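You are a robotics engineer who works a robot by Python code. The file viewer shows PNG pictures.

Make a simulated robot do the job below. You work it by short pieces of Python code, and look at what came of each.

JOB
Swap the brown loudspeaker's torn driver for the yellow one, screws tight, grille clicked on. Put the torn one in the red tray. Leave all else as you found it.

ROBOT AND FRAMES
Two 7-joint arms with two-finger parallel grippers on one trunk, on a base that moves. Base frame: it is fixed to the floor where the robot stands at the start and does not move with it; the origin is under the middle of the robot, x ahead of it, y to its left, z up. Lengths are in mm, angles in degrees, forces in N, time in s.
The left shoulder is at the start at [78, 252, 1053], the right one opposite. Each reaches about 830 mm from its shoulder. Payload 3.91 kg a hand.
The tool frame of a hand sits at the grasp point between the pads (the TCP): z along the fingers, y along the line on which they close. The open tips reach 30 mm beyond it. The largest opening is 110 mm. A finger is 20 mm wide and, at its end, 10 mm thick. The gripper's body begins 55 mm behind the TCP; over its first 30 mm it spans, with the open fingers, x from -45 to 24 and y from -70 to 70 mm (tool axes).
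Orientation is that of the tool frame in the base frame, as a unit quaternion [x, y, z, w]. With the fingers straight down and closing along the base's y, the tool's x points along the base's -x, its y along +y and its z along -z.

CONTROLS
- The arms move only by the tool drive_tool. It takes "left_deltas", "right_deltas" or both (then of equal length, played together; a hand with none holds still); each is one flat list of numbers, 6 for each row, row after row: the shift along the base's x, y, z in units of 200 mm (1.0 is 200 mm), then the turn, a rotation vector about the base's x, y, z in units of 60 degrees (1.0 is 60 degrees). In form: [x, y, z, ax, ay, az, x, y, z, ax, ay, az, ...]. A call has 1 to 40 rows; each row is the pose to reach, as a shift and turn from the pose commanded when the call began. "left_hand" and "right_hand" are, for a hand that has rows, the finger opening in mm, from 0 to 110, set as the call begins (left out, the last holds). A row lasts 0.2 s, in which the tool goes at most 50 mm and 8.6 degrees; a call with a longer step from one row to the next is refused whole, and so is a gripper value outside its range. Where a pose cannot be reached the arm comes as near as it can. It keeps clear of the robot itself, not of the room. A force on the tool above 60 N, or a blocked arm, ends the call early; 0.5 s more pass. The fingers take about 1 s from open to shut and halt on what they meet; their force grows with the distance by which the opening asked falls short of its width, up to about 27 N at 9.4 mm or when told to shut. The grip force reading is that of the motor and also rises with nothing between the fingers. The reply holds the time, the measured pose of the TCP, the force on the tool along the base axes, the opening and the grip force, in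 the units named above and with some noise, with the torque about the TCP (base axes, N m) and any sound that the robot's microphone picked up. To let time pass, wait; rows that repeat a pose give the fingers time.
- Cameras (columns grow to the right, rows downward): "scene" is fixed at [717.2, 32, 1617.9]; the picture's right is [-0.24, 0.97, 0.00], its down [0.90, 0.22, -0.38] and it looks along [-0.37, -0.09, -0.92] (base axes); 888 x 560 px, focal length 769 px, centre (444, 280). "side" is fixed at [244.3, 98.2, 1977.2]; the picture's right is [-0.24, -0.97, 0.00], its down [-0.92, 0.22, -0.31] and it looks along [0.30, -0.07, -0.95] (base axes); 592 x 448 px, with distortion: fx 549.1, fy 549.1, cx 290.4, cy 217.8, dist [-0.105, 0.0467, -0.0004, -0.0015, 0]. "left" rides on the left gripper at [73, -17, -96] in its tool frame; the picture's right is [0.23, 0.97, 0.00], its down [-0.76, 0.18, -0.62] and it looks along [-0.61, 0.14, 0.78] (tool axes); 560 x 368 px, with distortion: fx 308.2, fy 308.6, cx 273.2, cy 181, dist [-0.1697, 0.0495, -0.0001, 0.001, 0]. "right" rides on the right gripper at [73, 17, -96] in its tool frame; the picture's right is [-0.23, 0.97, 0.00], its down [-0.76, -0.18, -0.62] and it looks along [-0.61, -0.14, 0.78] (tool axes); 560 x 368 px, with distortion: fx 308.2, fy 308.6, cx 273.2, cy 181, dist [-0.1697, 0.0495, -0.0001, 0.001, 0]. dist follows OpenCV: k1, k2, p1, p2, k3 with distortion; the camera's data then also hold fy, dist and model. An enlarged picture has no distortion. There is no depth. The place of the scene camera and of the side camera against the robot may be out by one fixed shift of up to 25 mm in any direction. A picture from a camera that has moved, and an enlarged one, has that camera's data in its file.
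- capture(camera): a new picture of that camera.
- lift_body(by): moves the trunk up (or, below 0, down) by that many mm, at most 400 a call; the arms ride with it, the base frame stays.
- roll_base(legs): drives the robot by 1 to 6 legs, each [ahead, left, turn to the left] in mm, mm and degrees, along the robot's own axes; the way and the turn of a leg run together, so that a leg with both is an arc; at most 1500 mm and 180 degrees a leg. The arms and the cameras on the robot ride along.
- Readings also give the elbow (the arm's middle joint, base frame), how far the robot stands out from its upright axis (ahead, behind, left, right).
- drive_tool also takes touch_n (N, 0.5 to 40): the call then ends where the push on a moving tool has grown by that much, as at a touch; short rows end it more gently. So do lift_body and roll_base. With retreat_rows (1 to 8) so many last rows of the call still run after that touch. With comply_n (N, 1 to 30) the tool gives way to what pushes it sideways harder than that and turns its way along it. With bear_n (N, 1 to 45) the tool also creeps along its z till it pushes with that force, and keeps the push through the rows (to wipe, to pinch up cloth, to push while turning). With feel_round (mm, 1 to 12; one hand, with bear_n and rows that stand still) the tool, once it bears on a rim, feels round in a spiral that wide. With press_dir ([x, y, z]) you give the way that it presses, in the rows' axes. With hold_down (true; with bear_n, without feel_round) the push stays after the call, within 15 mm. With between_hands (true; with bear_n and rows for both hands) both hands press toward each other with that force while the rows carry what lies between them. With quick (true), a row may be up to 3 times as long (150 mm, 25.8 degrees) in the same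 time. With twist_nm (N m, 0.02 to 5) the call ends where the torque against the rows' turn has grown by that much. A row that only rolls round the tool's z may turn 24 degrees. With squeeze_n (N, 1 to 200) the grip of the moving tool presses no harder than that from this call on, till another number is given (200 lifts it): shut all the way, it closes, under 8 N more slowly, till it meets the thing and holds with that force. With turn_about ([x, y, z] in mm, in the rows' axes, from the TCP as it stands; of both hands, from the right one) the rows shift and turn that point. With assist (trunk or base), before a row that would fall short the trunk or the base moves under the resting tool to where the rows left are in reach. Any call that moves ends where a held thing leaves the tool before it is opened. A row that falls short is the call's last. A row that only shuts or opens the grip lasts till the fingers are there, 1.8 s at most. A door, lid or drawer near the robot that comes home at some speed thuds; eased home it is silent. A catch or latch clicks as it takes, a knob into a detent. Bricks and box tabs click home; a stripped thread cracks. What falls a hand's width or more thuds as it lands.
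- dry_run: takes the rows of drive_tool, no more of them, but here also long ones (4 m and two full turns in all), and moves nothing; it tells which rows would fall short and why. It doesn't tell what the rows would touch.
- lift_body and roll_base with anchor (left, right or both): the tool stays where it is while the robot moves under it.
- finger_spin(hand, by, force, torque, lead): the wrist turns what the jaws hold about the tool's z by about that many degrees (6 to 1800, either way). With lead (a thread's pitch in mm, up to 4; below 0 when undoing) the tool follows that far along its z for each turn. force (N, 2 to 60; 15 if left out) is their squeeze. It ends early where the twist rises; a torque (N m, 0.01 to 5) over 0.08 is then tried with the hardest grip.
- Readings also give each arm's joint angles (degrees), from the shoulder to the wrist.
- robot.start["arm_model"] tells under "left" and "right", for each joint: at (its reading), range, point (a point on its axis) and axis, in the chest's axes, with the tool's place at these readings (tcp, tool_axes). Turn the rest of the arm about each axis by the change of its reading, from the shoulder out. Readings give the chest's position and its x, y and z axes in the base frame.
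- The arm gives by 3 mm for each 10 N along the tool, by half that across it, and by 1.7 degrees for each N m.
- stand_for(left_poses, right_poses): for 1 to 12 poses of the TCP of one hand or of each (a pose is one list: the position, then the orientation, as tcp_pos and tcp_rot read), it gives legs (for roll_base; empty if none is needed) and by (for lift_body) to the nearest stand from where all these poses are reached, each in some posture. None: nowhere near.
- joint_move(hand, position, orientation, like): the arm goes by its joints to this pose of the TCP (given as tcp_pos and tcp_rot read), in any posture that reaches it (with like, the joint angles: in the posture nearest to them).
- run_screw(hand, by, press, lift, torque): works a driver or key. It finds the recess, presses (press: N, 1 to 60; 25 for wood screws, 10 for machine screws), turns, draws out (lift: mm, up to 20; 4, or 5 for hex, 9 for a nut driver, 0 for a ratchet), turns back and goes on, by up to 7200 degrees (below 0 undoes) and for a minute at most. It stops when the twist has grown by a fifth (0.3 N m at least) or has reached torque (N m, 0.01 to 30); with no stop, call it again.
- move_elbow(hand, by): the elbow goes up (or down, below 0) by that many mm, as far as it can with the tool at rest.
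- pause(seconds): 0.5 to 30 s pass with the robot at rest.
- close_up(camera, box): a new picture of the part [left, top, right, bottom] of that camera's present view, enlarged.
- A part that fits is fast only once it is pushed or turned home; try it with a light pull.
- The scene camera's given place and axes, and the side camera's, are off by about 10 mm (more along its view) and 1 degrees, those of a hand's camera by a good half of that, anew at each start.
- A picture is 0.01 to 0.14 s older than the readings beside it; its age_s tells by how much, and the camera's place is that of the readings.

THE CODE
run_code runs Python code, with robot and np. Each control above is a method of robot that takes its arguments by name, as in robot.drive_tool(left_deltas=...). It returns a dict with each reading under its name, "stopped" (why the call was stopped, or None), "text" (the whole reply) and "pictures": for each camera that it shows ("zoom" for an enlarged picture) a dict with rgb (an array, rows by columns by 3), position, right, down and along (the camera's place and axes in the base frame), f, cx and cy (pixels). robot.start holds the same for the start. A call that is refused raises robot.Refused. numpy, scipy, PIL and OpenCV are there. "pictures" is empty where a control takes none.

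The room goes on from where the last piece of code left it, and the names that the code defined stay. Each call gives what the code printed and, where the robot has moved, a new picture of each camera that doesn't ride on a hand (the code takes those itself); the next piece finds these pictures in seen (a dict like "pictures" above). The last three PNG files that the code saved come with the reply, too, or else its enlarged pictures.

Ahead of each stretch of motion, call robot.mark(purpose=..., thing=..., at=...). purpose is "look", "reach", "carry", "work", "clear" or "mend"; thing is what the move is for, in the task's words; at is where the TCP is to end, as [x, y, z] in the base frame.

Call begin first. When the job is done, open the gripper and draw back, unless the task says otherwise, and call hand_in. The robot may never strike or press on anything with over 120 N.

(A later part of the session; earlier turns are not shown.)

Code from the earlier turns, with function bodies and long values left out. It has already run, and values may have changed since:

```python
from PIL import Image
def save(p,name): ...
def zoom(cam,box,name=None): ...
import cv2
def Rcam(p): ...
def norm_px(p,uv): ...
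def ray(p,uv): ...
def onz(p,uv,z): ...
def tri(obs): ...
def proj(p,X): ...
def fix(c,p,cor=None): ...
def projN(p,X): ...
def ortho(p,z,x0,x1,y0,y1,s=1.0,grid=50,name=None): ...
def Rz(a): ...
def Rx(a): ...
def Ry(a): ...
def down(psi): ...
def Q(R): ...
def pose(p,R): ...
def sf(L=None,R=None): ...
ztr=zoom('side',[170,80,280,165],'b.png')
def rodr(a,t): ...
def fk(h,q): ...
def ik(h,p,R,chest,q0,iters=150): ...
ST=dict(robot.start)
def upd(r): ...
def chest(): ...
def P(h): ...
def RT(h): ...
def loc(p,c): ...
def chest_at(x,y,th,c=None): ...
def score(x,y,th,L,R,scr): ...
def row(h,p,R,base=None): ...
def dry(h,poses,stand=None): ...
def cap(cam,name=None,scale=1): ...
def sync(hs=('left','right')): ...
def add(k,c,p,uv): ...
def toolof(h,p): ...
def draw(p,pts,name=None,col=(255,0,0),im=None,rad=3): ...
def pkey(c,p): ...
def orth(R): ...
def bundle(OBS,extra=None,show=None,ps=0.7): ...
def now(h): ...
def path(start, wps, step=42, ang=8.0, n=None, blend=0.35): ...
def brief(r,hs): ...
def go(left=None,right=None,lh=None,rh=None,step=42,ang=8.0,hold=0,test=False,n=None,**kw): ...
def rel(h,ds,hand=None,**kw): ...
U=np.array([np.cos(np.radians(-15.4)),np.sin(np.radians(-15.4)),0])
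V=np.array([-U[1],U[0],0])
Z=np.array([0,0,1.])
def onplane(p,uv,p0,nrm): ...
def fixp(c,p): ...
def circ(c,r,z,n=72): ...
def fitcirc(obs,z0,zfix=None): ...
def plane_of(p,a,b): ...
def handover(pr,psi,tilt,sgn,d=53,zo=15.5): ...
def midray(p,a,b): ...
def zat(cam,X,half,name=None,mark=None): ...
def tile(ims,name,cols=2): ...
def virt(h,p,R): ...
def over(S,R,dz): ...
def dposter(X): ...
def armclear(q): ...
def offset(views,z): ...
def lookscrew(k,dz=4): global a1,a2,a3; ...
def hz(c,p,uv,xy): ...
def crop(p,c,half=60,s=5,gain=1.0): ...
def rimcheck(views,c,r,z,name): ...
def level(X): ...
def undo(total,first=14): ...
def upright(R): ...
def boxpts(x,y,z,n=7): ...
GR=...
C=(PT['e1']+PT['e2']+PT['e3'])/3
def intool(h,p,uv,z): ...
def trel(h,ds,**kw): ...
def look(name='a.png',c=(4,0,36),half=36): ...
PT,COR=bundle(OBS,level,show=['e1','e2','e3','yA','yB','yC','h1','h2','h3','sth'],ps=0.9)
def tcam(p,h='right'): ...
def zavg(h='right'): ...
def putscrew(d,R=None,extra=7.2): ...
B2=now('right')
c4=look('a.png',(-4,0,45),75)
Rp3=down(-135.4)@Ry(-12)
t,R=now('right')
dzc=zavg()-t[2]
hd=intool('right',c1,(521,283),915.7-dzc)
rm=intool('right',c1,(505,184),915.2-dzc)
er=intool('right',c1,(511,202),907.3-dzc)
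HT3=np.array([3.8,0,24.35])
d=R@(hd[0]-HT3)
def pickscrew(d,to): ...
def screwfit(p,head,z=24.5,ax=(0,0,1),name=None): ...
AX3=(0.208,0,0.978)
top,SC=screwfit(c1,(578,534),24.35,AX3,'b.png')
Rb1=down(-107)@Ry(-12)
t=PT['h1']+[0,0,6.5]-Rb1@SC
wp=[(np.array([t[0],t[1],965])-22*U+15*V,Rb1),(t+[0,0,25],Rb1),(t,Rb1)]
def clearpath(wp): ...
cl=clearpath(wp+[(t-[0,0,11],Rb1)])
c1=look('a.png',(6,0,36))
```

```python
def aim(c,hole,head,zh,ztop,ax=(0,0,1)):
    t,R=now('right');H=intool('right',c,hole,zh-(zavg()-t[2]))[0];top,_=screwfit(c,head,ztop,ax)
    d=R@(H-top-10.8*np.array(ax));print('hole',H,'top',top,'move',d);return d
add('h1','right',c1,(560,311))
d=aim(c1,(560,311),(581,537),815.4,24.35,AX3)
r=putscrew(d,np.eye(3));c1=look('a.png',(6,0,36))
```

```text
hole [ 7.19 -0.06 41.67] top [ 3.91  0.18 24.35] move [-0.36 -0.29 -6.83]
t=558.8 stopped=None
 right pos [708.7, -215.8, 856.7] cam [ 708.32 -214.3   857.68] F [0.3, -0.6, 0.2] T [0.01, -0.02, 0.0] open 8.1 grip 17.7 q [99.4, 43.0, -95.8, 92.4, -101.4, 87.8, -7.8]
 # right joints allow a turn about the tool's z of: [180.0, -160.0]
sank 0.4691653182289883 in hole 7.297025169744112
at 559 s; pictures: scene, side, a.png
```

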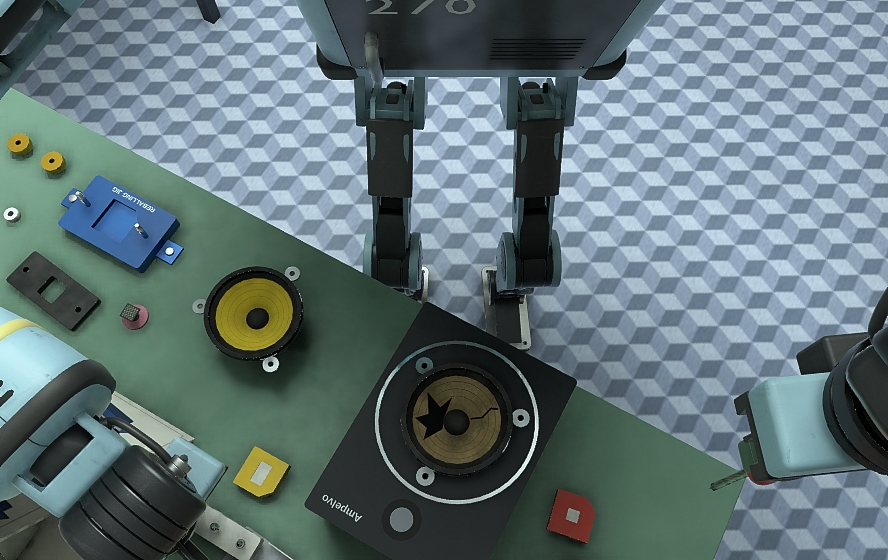

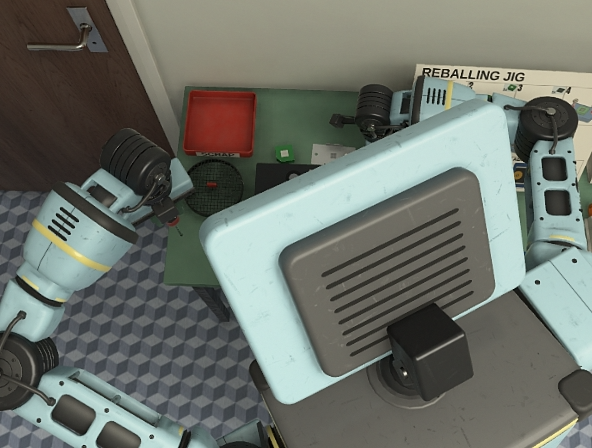

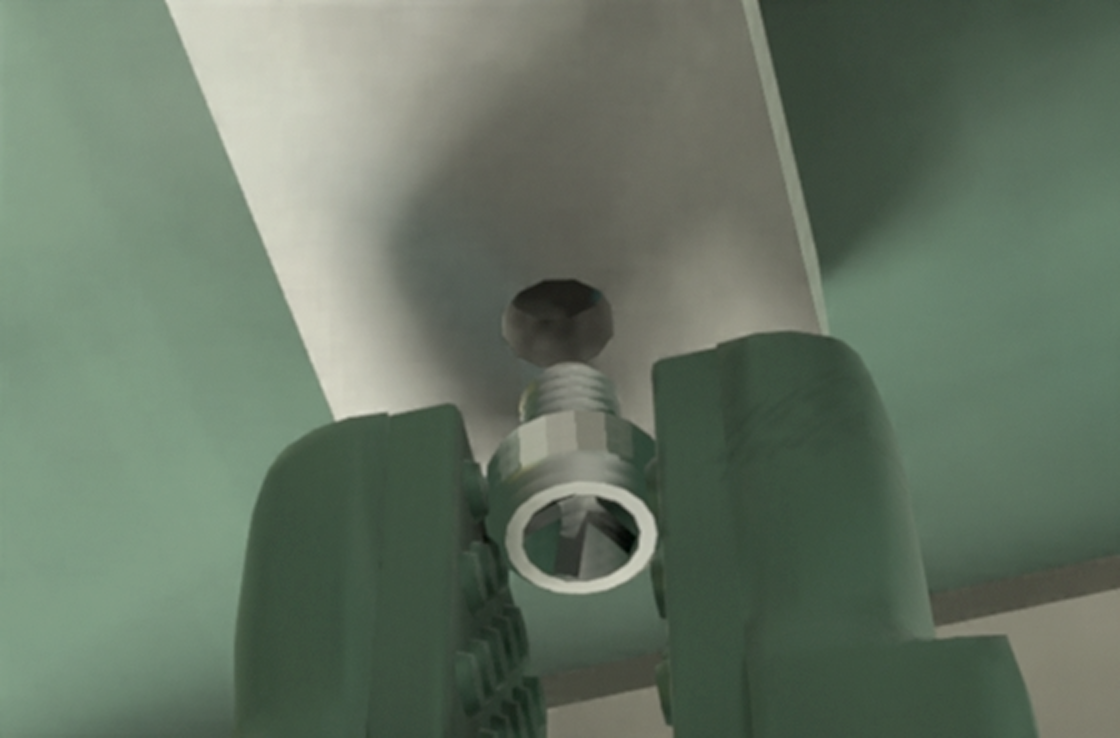

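```python
def putscrew(d,extra=7.2):
    z0=zavg();h=-d[2];assert h>0
    zs=[h*0.35,h*0.62]+list(np.arange(max(h-1.4,h*0.8),h+extra,1.2))
    r=rel('right',[[d[0],d[1],-z] for z in zs],touch_n=1.5)
    print('sank',z0-zavg(),'in hole',z0-zavg()-h,'z',zavg());return r
d=aim(c1,(557.5,322),(581,537),815.4,24.35,AX3)
r=putscrew(d);c1=look('a.png',(6,0,36))
```

```text
hole [ 6.8  -0.28 41.27] top [ 3.91  0.18 24.35] move [-0.66 -0.5  -6.36]
t=561.1 stopped=stopped in row 9 (right hand): the force on the tool changed by as much as was asked; the commanded pose now lies on the row's line, as far along as the tool got
 right pos [707.1, -216.0, 847.4] cam [ 705.75 -215.49  847.15] F [-0.7, -0.4, 0.0] T [-0.02, 0.06, 0.03] open 8.1 grip 18.1 q [98.4, 42.7, -96.1, 91.8, -102.1, 86.9, -7.8]
 # right joints allow a turn about the tool's z of: [180.0, -160.0]
 # stopped in row 9 (right hand): the force on the tool changed by as much as was asked; the commanded pose now lies on the row's line, as far along as the tool got
sank 9.914552612682769 in hole 3.557855636649828 z 847.274991375818
at 561 s; pictures: scene, side, a.png
```

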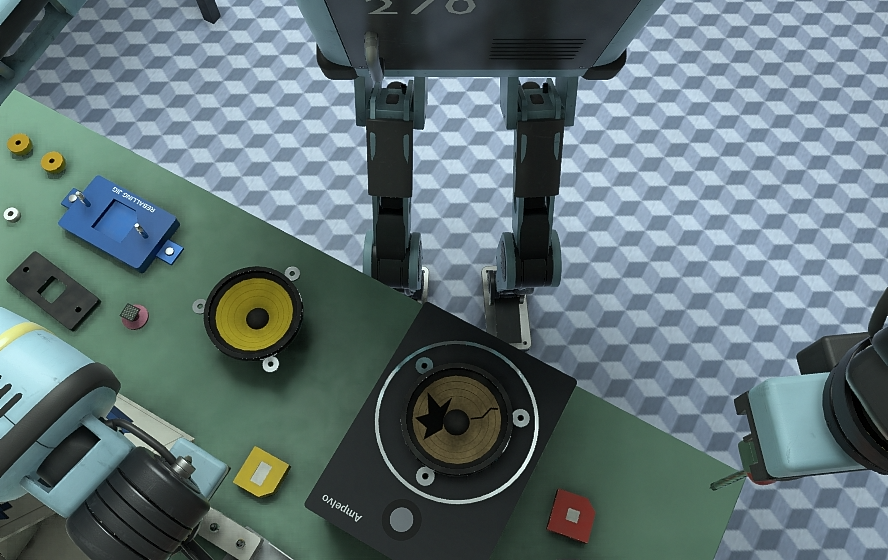

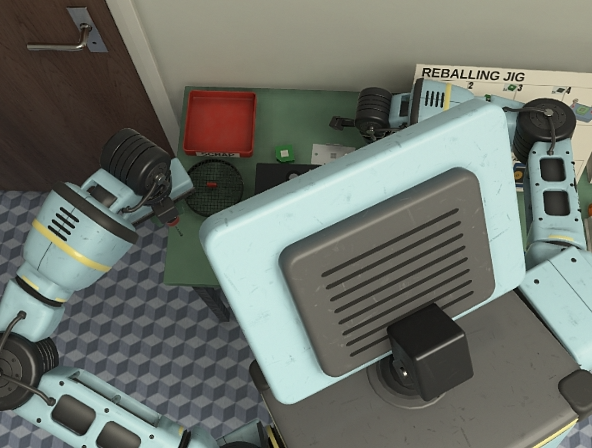

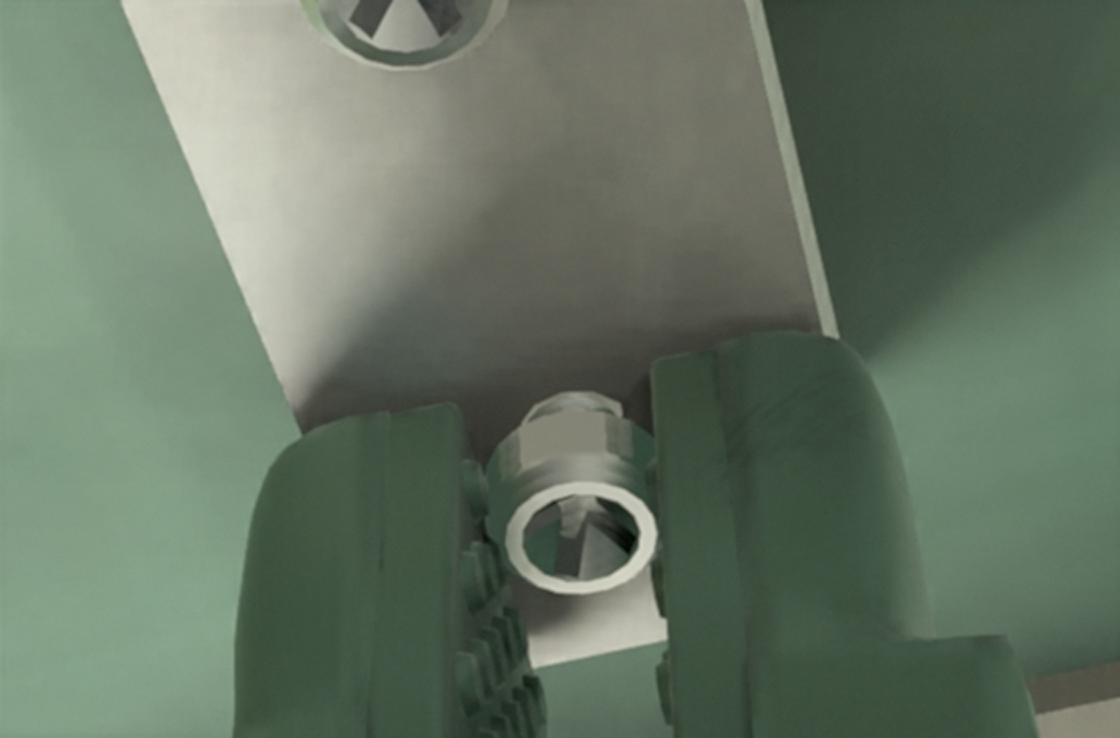

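```python
B1=now('right')
robot.mark(purpose='clear',thing='screw',at=list(B1[0]+[0,0,15]))
rel('right',[[0,0,0],[0,0,0],[0,0,5],[0,0,15]],hand=18)
c4=look('a.png',(15,0,45),75)
Rd=down(-75.4)
robot.mark(purpose='reach',thing='torn driver',at=[C[0],C[1],936])
t=now('right')[0]
wp=[(np.array([t[0],t[1],975])-25*U+30*V,Rb1),([C[0],C[1],985],Rd),([C[0],C[1],958],Rd)]
cl=clearpath(wp);assert cl[0]>6
go(right=wp,rh=110,squeeze_n=200,step=40)
d1=zoom('right',[60,20,500,310]);Image.fromarray(cv2.resize(draw(fix('right',d1),circ(C,49.1,915.2),None,rad=1,im=(255*(d1['rgb']/255.)**0.7).astype(np.uint8)),None,fx=2,fy=2)).save('b.png')
b=ST['robot x, y, heading']
for s in(100,120,140):
    dry('right',[([762,32,1010],Rd),([880,112,1000],Rd),([880,112,872],Rd)],[b[0]+s*.83,b[1]+s*.56,b[2]])
```

```text
t=562.6 stopped=None
 right pos [709.1, -216.5, 862.5] cam [ 707.13 -215.05  862.23] F [0.2, 0.2, 0.8] T [-0.02, 0.01, 0.02] open 18.1 grip 0.0 q [99.7, 43.4, -95.4, 93.0, -101.2, 88.5, -7.7]
 # right joints allow a turn about the tool's z of: [180.0, -160.0]
poster clearance (hand, forearm axis) [ 19 102]
t=565.5 stopped=None
 right pos [578.7, 15.1, 957.7] cam [578.57  15.86 958.31] F [-0.4, 0.7, 0.3] T [0.01, -0.01, 0.01] open 109.7 grip 0.1 q [105.2, 18.1, -88.2, 104.2, -96.2, 91.2, -5.1]
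 # right joints allow a turn about the tool's z of: [180.0, -160.0]
right hand would fall short: row 1, 2, 3 (row 1: the arm is stretched; short by 24.0 mm and 9.0 degrees; no clear posture reaches the last pose from here; it does with the base 141.0 mm ahead and 141.0 to the left and the trunk moved by -150.0; with assist the robot looks for a place from which the rows are in reach)
right hand would fall short: row 1, 2, 3 (row 1: the arm would meet the robot's body; short by 3.0 mm and 1.0 degrees; no clear posture reaches the last pose from here; it does with the base 200.0 mm ahead and 0.0 to the left and the trunk moved by -150.0; with assist the robot looks for a place from which the rows are in reach)
right hand would fall short: row 2, 3 (row 2: the arm is stretched; short by 127.0 mm and 0.0 degrees; no clear posture reaches the last pose from here; it does with the base 100.0 mm ahead and 0.0 to the left and the trunk moved by -300.0; with assist the robot looks for a place from which the rows are in reach)
at 565 s; pictures: scene, side, a.png, b.png
```

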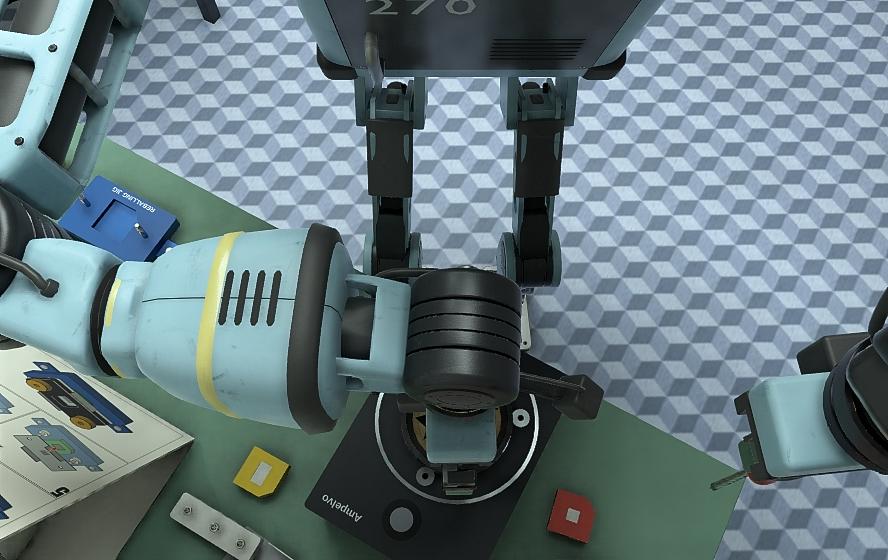

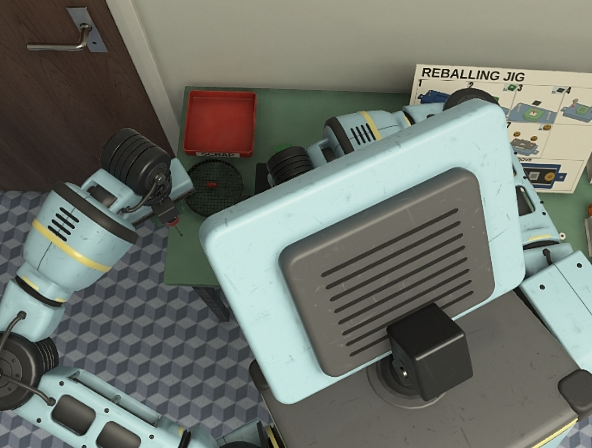

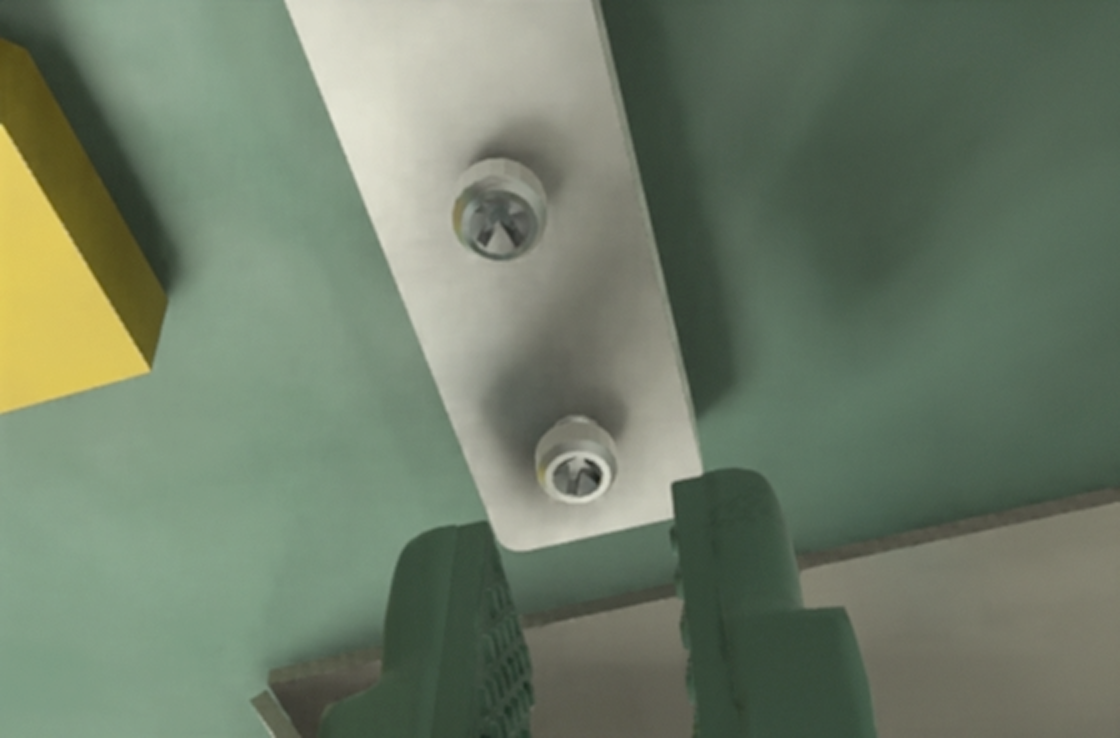

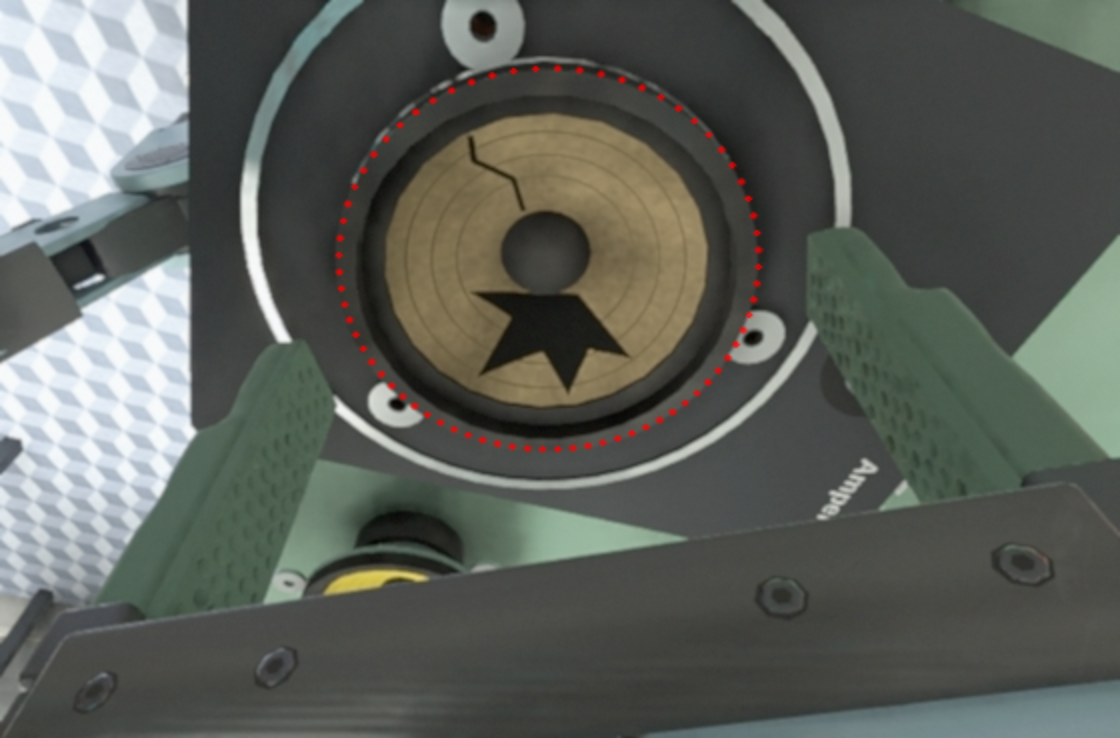

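```python
sync()
for s in(100,120,140):
    dry('right',[([762,32,1010],Rd),([880,112,1000],Rd),([880,112,872],Rd)],[b[0]+s*.83,b[1]+s*.56,b[2]])
es=[intool('right',d1,np.array(uv)/2,907.3) for uv in((752,338),(482,25),(396,405))];print(es)
c=np.mean([e[0] for e in es],0);print(c)
r=trel('right',[[c[0],c[1],z] for z in(6,12,17,20,22)],touch_n=4)
assert not r['stopped']
r=rel('right',[[0,0,0]],hand=0)
assert 90<r['right_opening']<102
KD=now('right');KDz=zavg();dref=zoom('right',[60,0,500,330])
robot.mark(purpose='carry',thing='torn driver',at=[880,112,874])
r=rel('right',[[0,0,z] for z in(3,7,12,17,22,27,32,37,42,47,52,57)],touch_n=12)
tile([dref,zoom('right',[60,0,500,330]),zat('left',C+20*Z,70)],'a.png')
```

```text
right hand would fall short: row 3 (row 3: the arm is stretched; short by 11.0 mm and 0.0 degrees; the last pose is in reach with the trunk moved by -50.0 mm; with assist the robot looks for a place from which the rows are in reach)
every row is in reach
every row is in reach
[(array([-27.89,  47.97,  51.01]), array([632.04,   1.05, 907.3 ])), (array([57.92, -1.03, 51.  ]), array([562.87,  71.62, 907.3 ])), (array([-27.9 , -50.98,  51.02]), array([536.33, -24.07, 907.3 ]))]
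[ 0.71 -1.35 51.01]
t=567.0 stopped=None
 right pos [576.2, 17.5, 936.4] cam [578.6   18.75 937.02] F [-0.4, 0.0, 0.3] T [0.0, -0.02, -0.04] open 109.7 grip 0.1 q [103.3, 17.7, -89.7, 103.6, -98.5, 89.6, -5.0]
 # right joints allow a turn about the tool's z of: [180.0, -160.0]
t=568.0 stopped=None
 right pos [578.5, 17.0, 938.1] cam [576.97  18.03 935.33] F [-0.5, 0.1, 0.5] T [0.04, -0.03, 0.02] open 98.7 grip 27.1 q [103.3, 17.8, -89.7, 103.7, -98.5, 89.6, -5.0]
 # left_mean force: [-0.18, 0.12, -0.86]
 # right_mean force: [0.08, -0.22, 0.07]
 # right joints allow a turn about the tool's z of: [180.0, -160.0]
t=570.7 stopped=None
 right pos [577.1, 17.4, 994.1] cam [577.76  16.32 992.54] F [-0.8, -0.6, -4.2] T [-0.01, 0.0, -0.02] open 98.7 grip 26.6 q [108.8, 17.9, -86.3, 104.6, -92.1, 93.3, -4.3]
 # right joints allow a turn about the tool's z of: [180.0, -160.0]
at 571 s; pictures: scene, side, a.png
```

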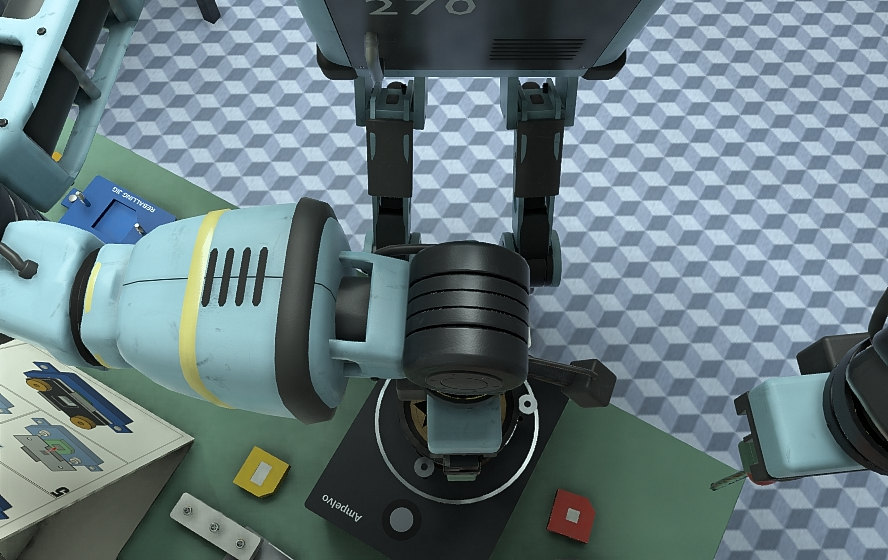

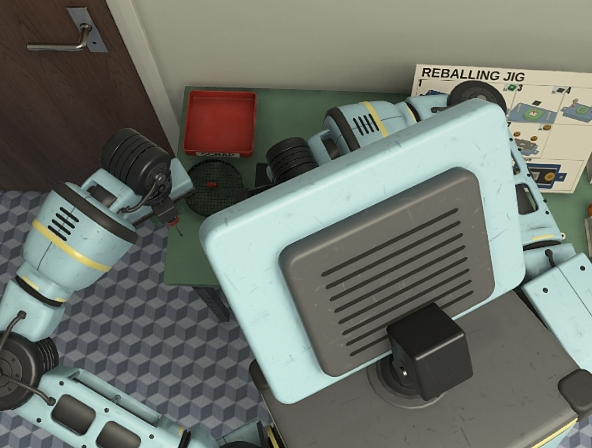

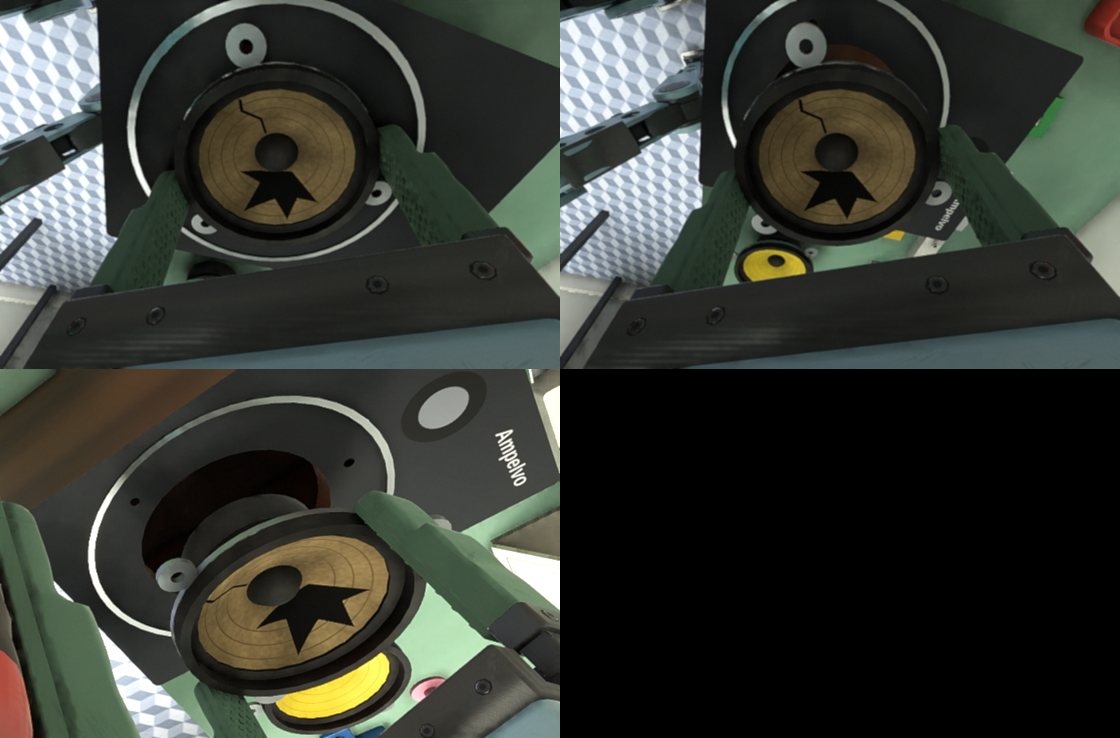

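```python
go(right=[([590,18,1008],Rd),([774,39,1003],Rd)],step=38)
zhole=zoom('scene',[370,335,550,505],'b.png')
r=upd(robot.roll_base(legs=[[122,45,0]]));brief(r,['left','right']);print(r['robot x, y, heading'])
d2=cap('right');ft=fix('side',ztr);TC=[onz(ft,uv,824) for uv in((78,370),(443,383),(462,68),(110,54))];print(np.mean(TC,0))
tile([draw(fix('right',d2),TC),cap('left')],'a.png')
```

```text
t=572.6 stopped=None
 right pos [772.3, 38.3, 1005.2] cam [ 771.67   38.43 1003.51] F [-0.6, 0.0, -4.6] T [-0.04, 0.01, -0.01] open 98.7 grip 27.2 q [111.3, 4.2, -85.8, 50.2, -93.1, 92.8, -44.9]
 # right joints allow a turn about the tool's z of: [220.0, -120.0]
t=574.4 stopped=None
 left pos [690.9, 304.7, 1105.7] cam [ 691.24  302.53 1103.83] F [-0.8, 1.3, -0.6] T [0.02, 0.02, 0.01] open 29.1 grip 26.7 q [125.8, 40.0, -88.8, 101.6, -77.4, 97.7, 68.1]
 right pos [878.2, 110.2, 1004.1] cam [ 878.15  112.   1003.68] F [0.5, 0.1, -3.4] T [0.02, -0.01, -0.02] open 98.7 grip 26.3 q [111.3, 4.2, -85.8, 50.2, -93.1, 92.8, -44.9]
[266.2, 7.5, 13.4]
[885.26 113.91 824.  ]
at 574 s; pictures: scene, side, b.png, a.png
```

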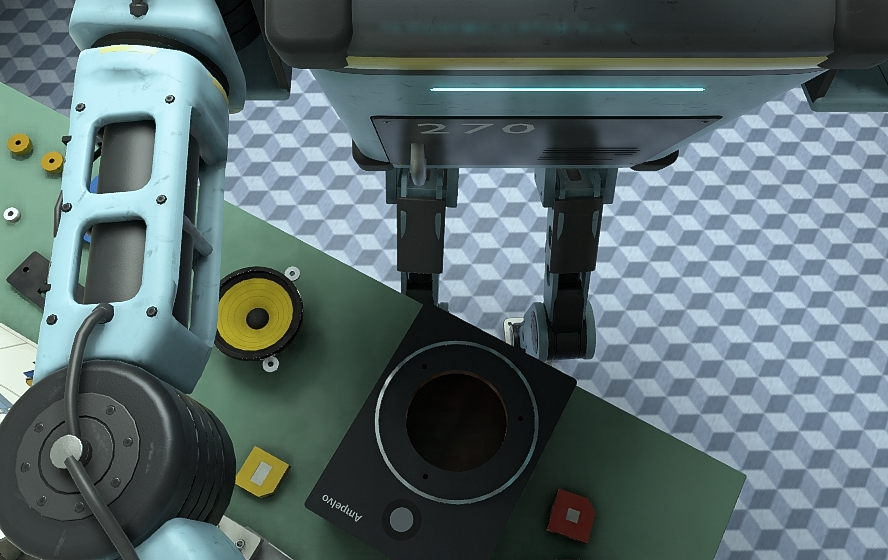

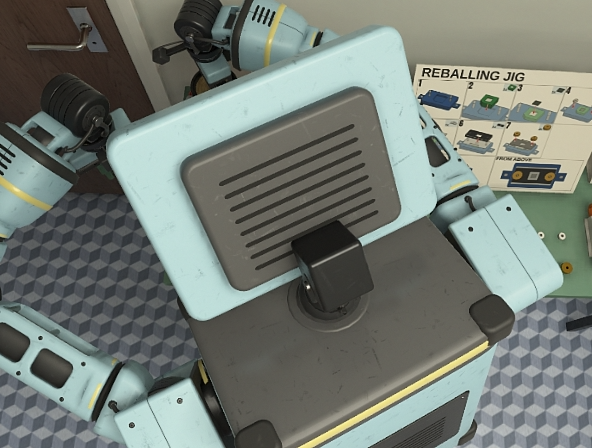

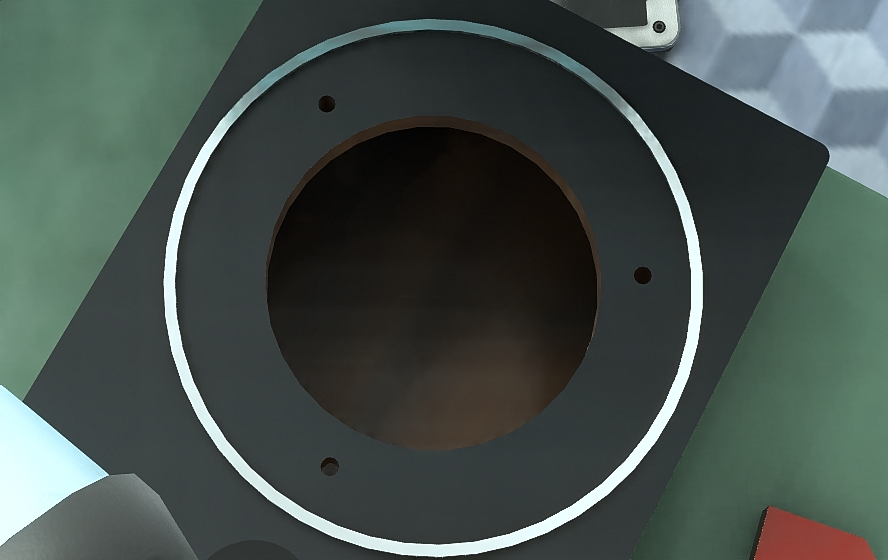

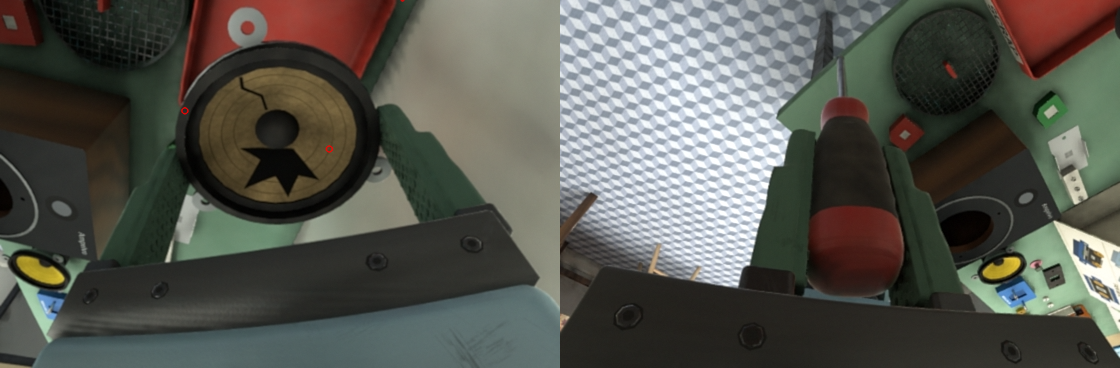

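```python
go(right=[([883,113,886],Rd)],step=36)
r=rel('right',[[0,0,-z] for z in(4,7,9,11,13,15,17,19)],touch_n=3.5)
tile([cap('right'),cap('left')],'a.png')
```

```text
t=575.9 stopped=None
 right pos [885.5, 111.6, 887.1] cam [883.76 112.84 886.22] F [-0.6, 0.5, -2.9] T [0.02, 0.01, 0.0] open 98.7 grip 26.5 q [101.4, 1.0, -89.6, 42.5, -97.3, 82.4, -48.9]
 # right joints allow a turn about the tool's z of: [220.0, -120.0]
t=577.4 stopped=stopped in row 5 (right hand): the force on the tool changed by as much as was asked; the commanded pose now lies on the row's line, as far along as the tool got
 right pos [884.8, 110.7, 878.8] cam [883.91 112.13 878.28] F [-0.2, 0.6, -2.2] T [0.01, -0.01, -0.01] open 98.7 grip 26.8 q [100.6, 0.6, -89.8, 41.5, -97.5, 81.6, -49.4]
 # right joints allow a turn about the tool's z of: [220.0, -120.0]
 # stopped in row 5 (right hand): the force on the tool changed by as much as was asked; the commanded pose now lies on the row's line, as far along as the tool got
at 577 s; pictures: scene, side, a.png
```

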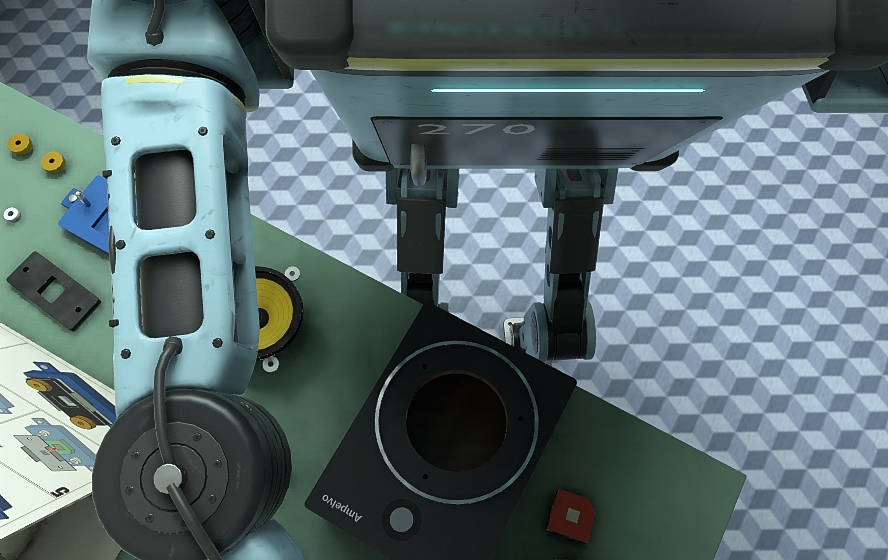

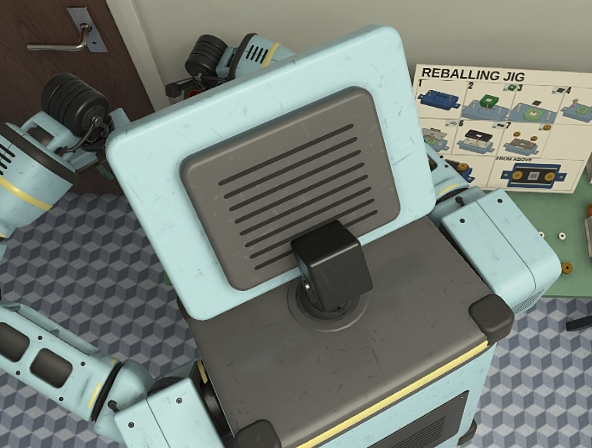

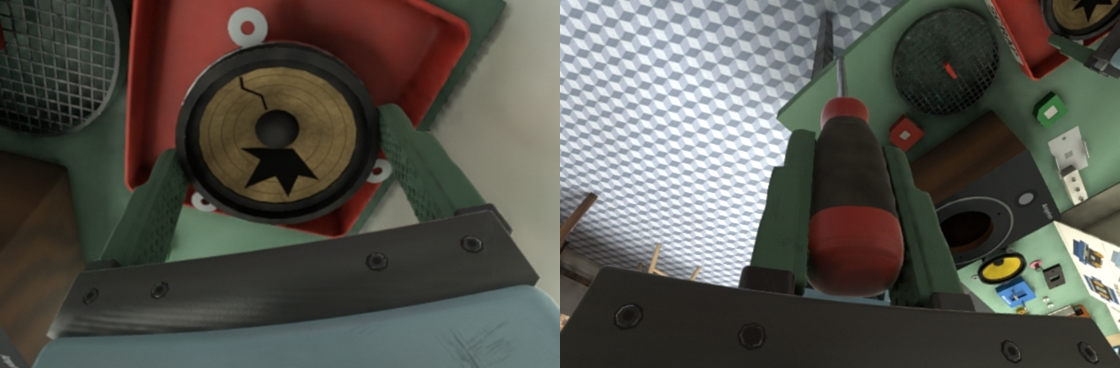

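```python
robot.mark(purpose='clear',thing='torn driver',at=[800,30,990])
rel('right',[[0,0,0]],hand=110)
t=now('right')[0]
go(right=[(t+[0,0,45],Rd),([800,30,990],Rd)],step=42)
d3=cap('right')
YC=(PT['yA']+PT['yB']+PT['yC'])/3
ya=np.mean([(np.degrees(np.arctan2(*(PT[k]-YC)[1::-1]))-o) for k,o in(('yA',0),('yC',-120),('yB',-240))]);print(YC,ya)
Ry_=down(ya-180)
robot.mark(purpose='reach',thing='yellow driver',at=[YC[0],YC[1],872.5])
r=upd(robot.roll_base(legs=[[-122,-45,0]]));brief(r,['left','right']);print(r['robot x, y, heading'])
go(right=[([YC[0]+5,YC[1]+5,980],Ry_),([YC[0],YC[1],897],Ry_)],step=42)
d1=zoom('right',[60,0,500,290]);Image.fromarray(cv2.resize(draw(fix('right',d1),circ(YC,49.1,851.1),None,rad=1,im=(255*(d1['rgb']/255.)**0.8).astype(np.uint8)),None,fx=2,fy=2)).save('a.png')
zoom('side',[170,80,280,165],'b.png')
```

```text
t=577.9 stopped=None
 right pos [884.9, 110.7, 878.8] cam [884.09 112.03 878.27] F [-0.2, -0.4, -0.9] T [0.0, 0.0, 0.01] open 110.1 grip 0.1 q [100.6, 0.5, -89.8, 41.3, -97.5, 81.6, -49.5]
 # left_mean force: [-0.09, 0.11, -1.15]
 # right_mean force: [-0.52, 0.13, -0.87]
 # right joints allow a turn about the tool's z of: [220.0, -120.0]
t=579.6 stopped=None
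 right pos [799.2, 29.5, 989.6] cam [799.48  30.94 989.47] F [0.4, -0.4, -0.4] T [-0.01, 0.03, 0.0] open 110.1 grip 0.1 q [108.7, 25.8, -85.8, 90.4, -92.9, 92.7, -26.4]
 # right joints allow a turn about the tool's z of: [200.0, -140.0]
[ 509.6  -210.68  843.17] 155.33000200795735
t=581.4 stopped=None
 left pos [583.9, 232.1, 1105.6] cam [ 584.01  232.04 1103.79] F [0.4, 0.0, -1.1] T [-0.01, 0.02, -0.02] open 29.1 grip 26.7 q [125.8, 40.0, -88.9, 101.6, -77.4, 97.7, 68.1]
 right pos [692.5, -42.1, 988.3] cam [693.55 -40.3  988.95] F [-0.4, 0.1, -0.4] T [-0.01, 0.02, 0.0] open 110.1 grip 0.0 q [108.7, 25.7, -85.8, 90.2, -92.9, 92.8, -26.5]
[157.9, -65.3, 13.5]
t=583.9 stopped=None
 right pos [508.6, -212.4, 895.9] cam [ 508.69 -211.98  898.05] F [-0.3, -0.1, 0.2] T [-0.01, -0.04, 0.01] open 110.1 grip 0.0 q [95.5, 60.2, -94.6, 141.0, -109.8, 84.6, -59.3]
 # right joints allow a turn about the tool's z of: [240.0, -110.0]
at 584 s; pictures: scene, side, a.png, b.png
```

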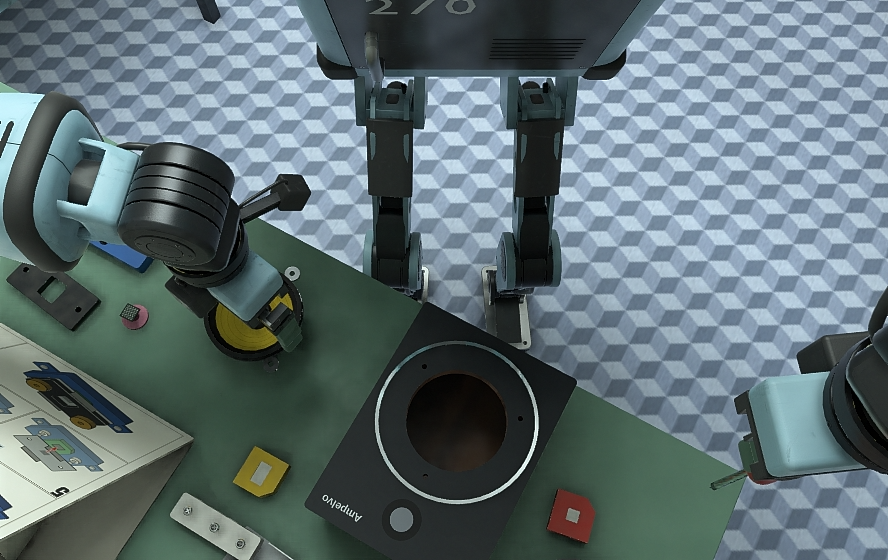

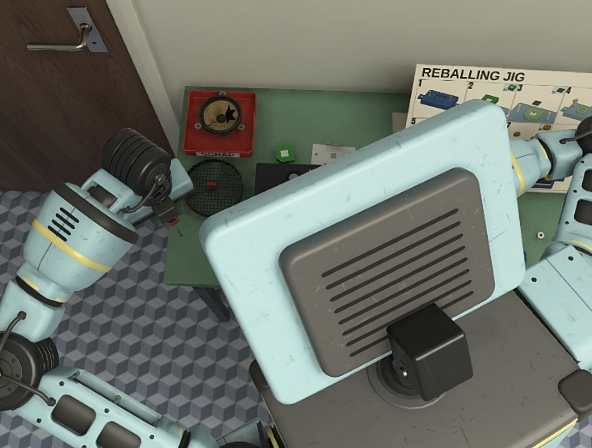

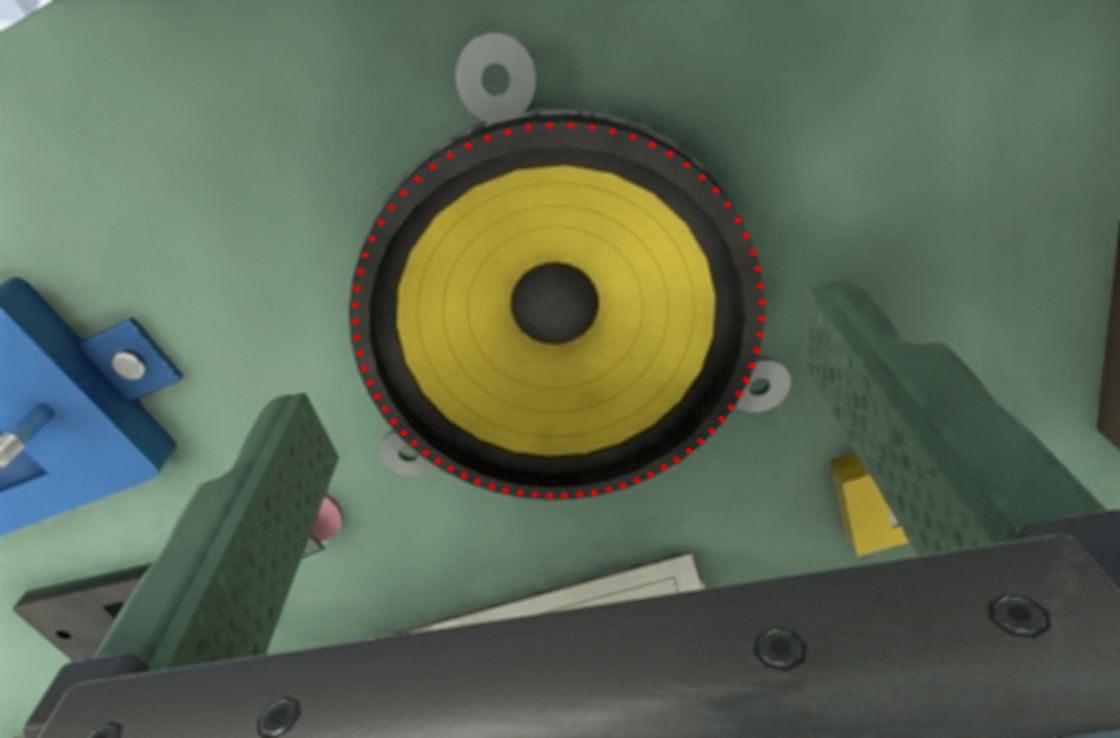

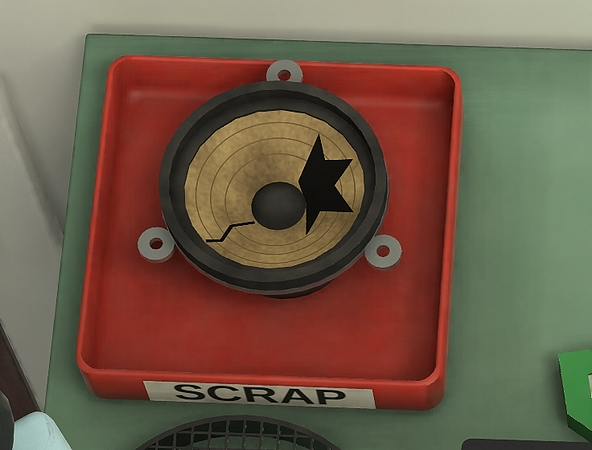

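```python
def ears(p,uvs,rad=57.15):
    q=tcam(p)
    f=lambda z:np.array([onz(q,uv,z) for uv in uvs])
    from scipy.optimize import brentq
    z=brentq(lambda z:np.linalg.norm(f(z)-f(z).mean(0),axis=1).mean()-rad,0,200);E=f(z);c=E.mean(0)
    an=[(np.degrees(np.arctan2(e[1]-c[1],e[0]-c[0]))+60)%120-60 for e in E]
    print('centre',c,'angles',np.array(an),'radii',np.linalg.norm(E-c,axis=1));return c,np.mean(an)
c,an=ears(d1,[np.array(uv)/2 for uv in((496,78),(761,385),(406,454))])
dz=c[2]-29.2
r=trel('right',[[c[0],c[1],dz*f] for f in(.27,.55,.77,.91,1)],touch_n=4)
assert not r['stopped']
r=rel('right',[[0,0,0]],hand=0)
assert 90<r['right_opening']<102
KY=now('right');KYz=zavg();print(KYz,KDz)
dy=zoom('right',[60,0,500,330]);tile([dref,dy,cv2.addWeighted(dref['rgb'],.5,dy['rgb'],.5,0)],'a.png')
```

```text
centre [ 0.84  1.23 52.04] angles [ 0.27 -0.49  0.07] radii [56.82 57.04 57.59]
t=585.3 stopped=None
 right pos [508.9, -212.0, 875.1] cam [ 507.36 -209.57  874.88] F [0.0, 0.2, 0.2] T [0.01, -0.01, -0.01] open 110.1 grip 0.0 q [92.7, 59.2, -96.1, 139.2, -113.7, 82.9, -59.4]
 # right joints allow a turn about the tool's z of: [240.0, -120.0]
t=586.3 stopped=None
 right pos [508.8, -212.1, 875.0] cam [ 507.26 -209.71  874.86] F [-0.3, 0.3, 0.1] T [0.02, 0.0, -0.03] open 98.9 grip 27.1 q [92.6, 59.3, -96.1, 139.3, -113.8, 82.9, -59.4]
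 # left_mean force: [0.3, 0.02, -0.75]
 # right_mean force: [0.09, -0.2, 0.18]
 # right joints allow a turn about the tool's z of: [240.0, -120.0]
874.9282605556346 936.7165709830856
at 586 s; pictures: scene, side, a.png
```

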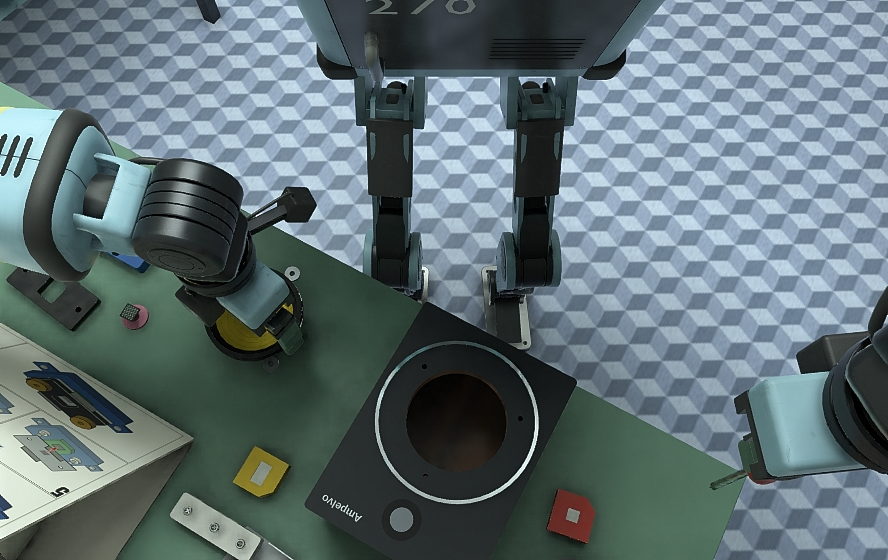

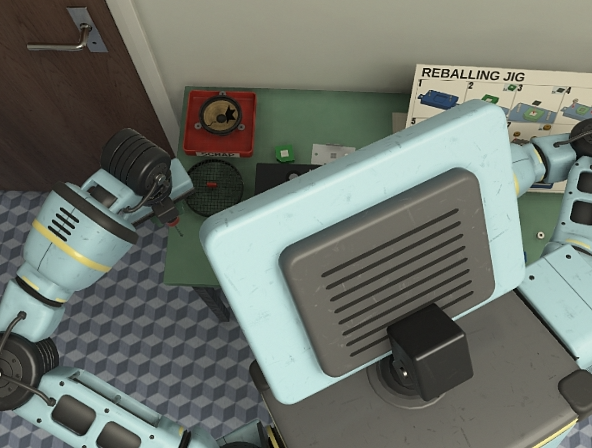

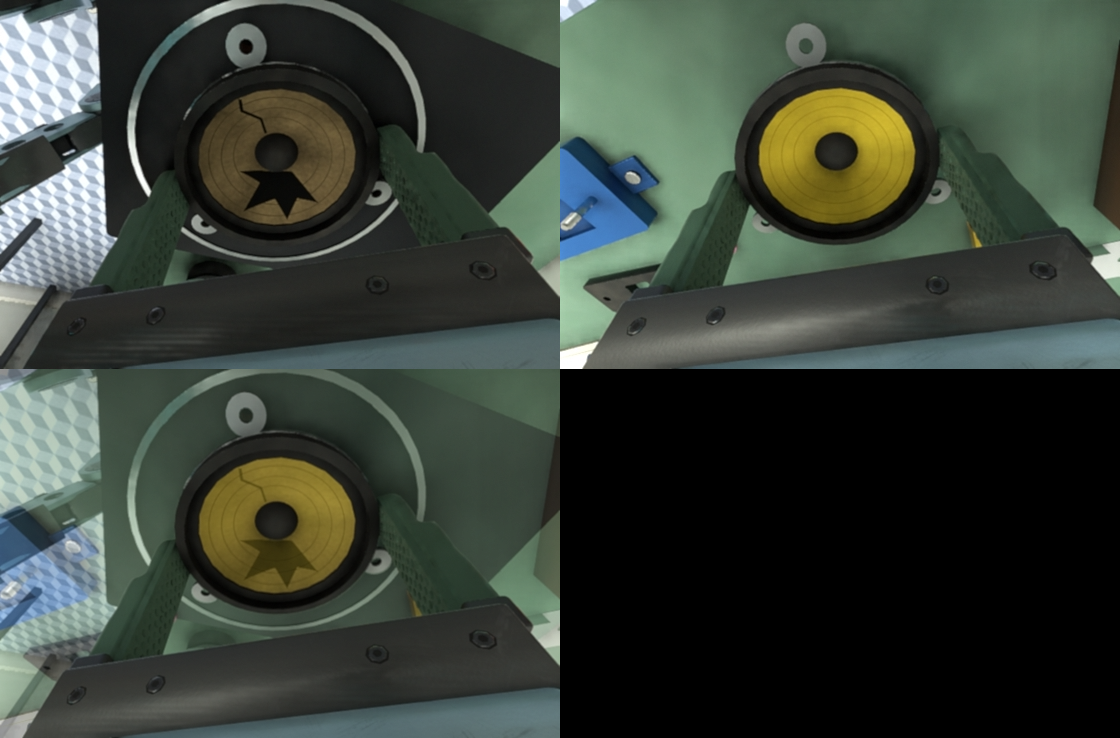

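```python
DT=np.array([577.6,17.6,936.7])
robot.mark(purpose='carry',thing='yellow driver',at=list(DT))
t=now('right')[0]
go(right=[([t[0]+3,t[1]+5,1012],down(-35)),([DT[0],DT[1],1020],KD[1]),([DT[0],DT[1],985],KD[1]),([DT[0],DT[1],950],KD[1])],step=34)
def seatviews(name='a.png'):
    global v0,v1,v2,v3,v4
    t,R=now('right')
    v0=zoom('right',[60,0,500,330])
    v1=zat('right',t+R@[57,0,31],32);v2=zat('right',t+R@[-28.5,49.4,31],30);v3=zat('right',t+R@[-28.5,-49.4,31],30);v4=zoom('scene',[370,335,550,505],'b.png')
    g=lambda p:(255*(p['rgb']/255.)**0.65).astype(np.uint8)
    tile([cv2.addWeighted(g(dref),.5,g(v0),.5,0),g(v1),g(v3),g(v2)],name)
seatviews()
```

```text
t=589.7 stopped=None
 right pos [578.9, 16.7, 950.1] cam [578.78  17.8  949.22] F [1.1, 0.0, -3.8] T [-0.02, -0.01, -0.04] open 98.9 grip 27.4 q [105.8, 17.9, -89.9, 103.7, -95.9, 89.6, -5.1]
 # right joints allow a turn about the tool's z of: [180.0, -160.0]
at 590 s; pictures: scene, side, b.png, a.png
```

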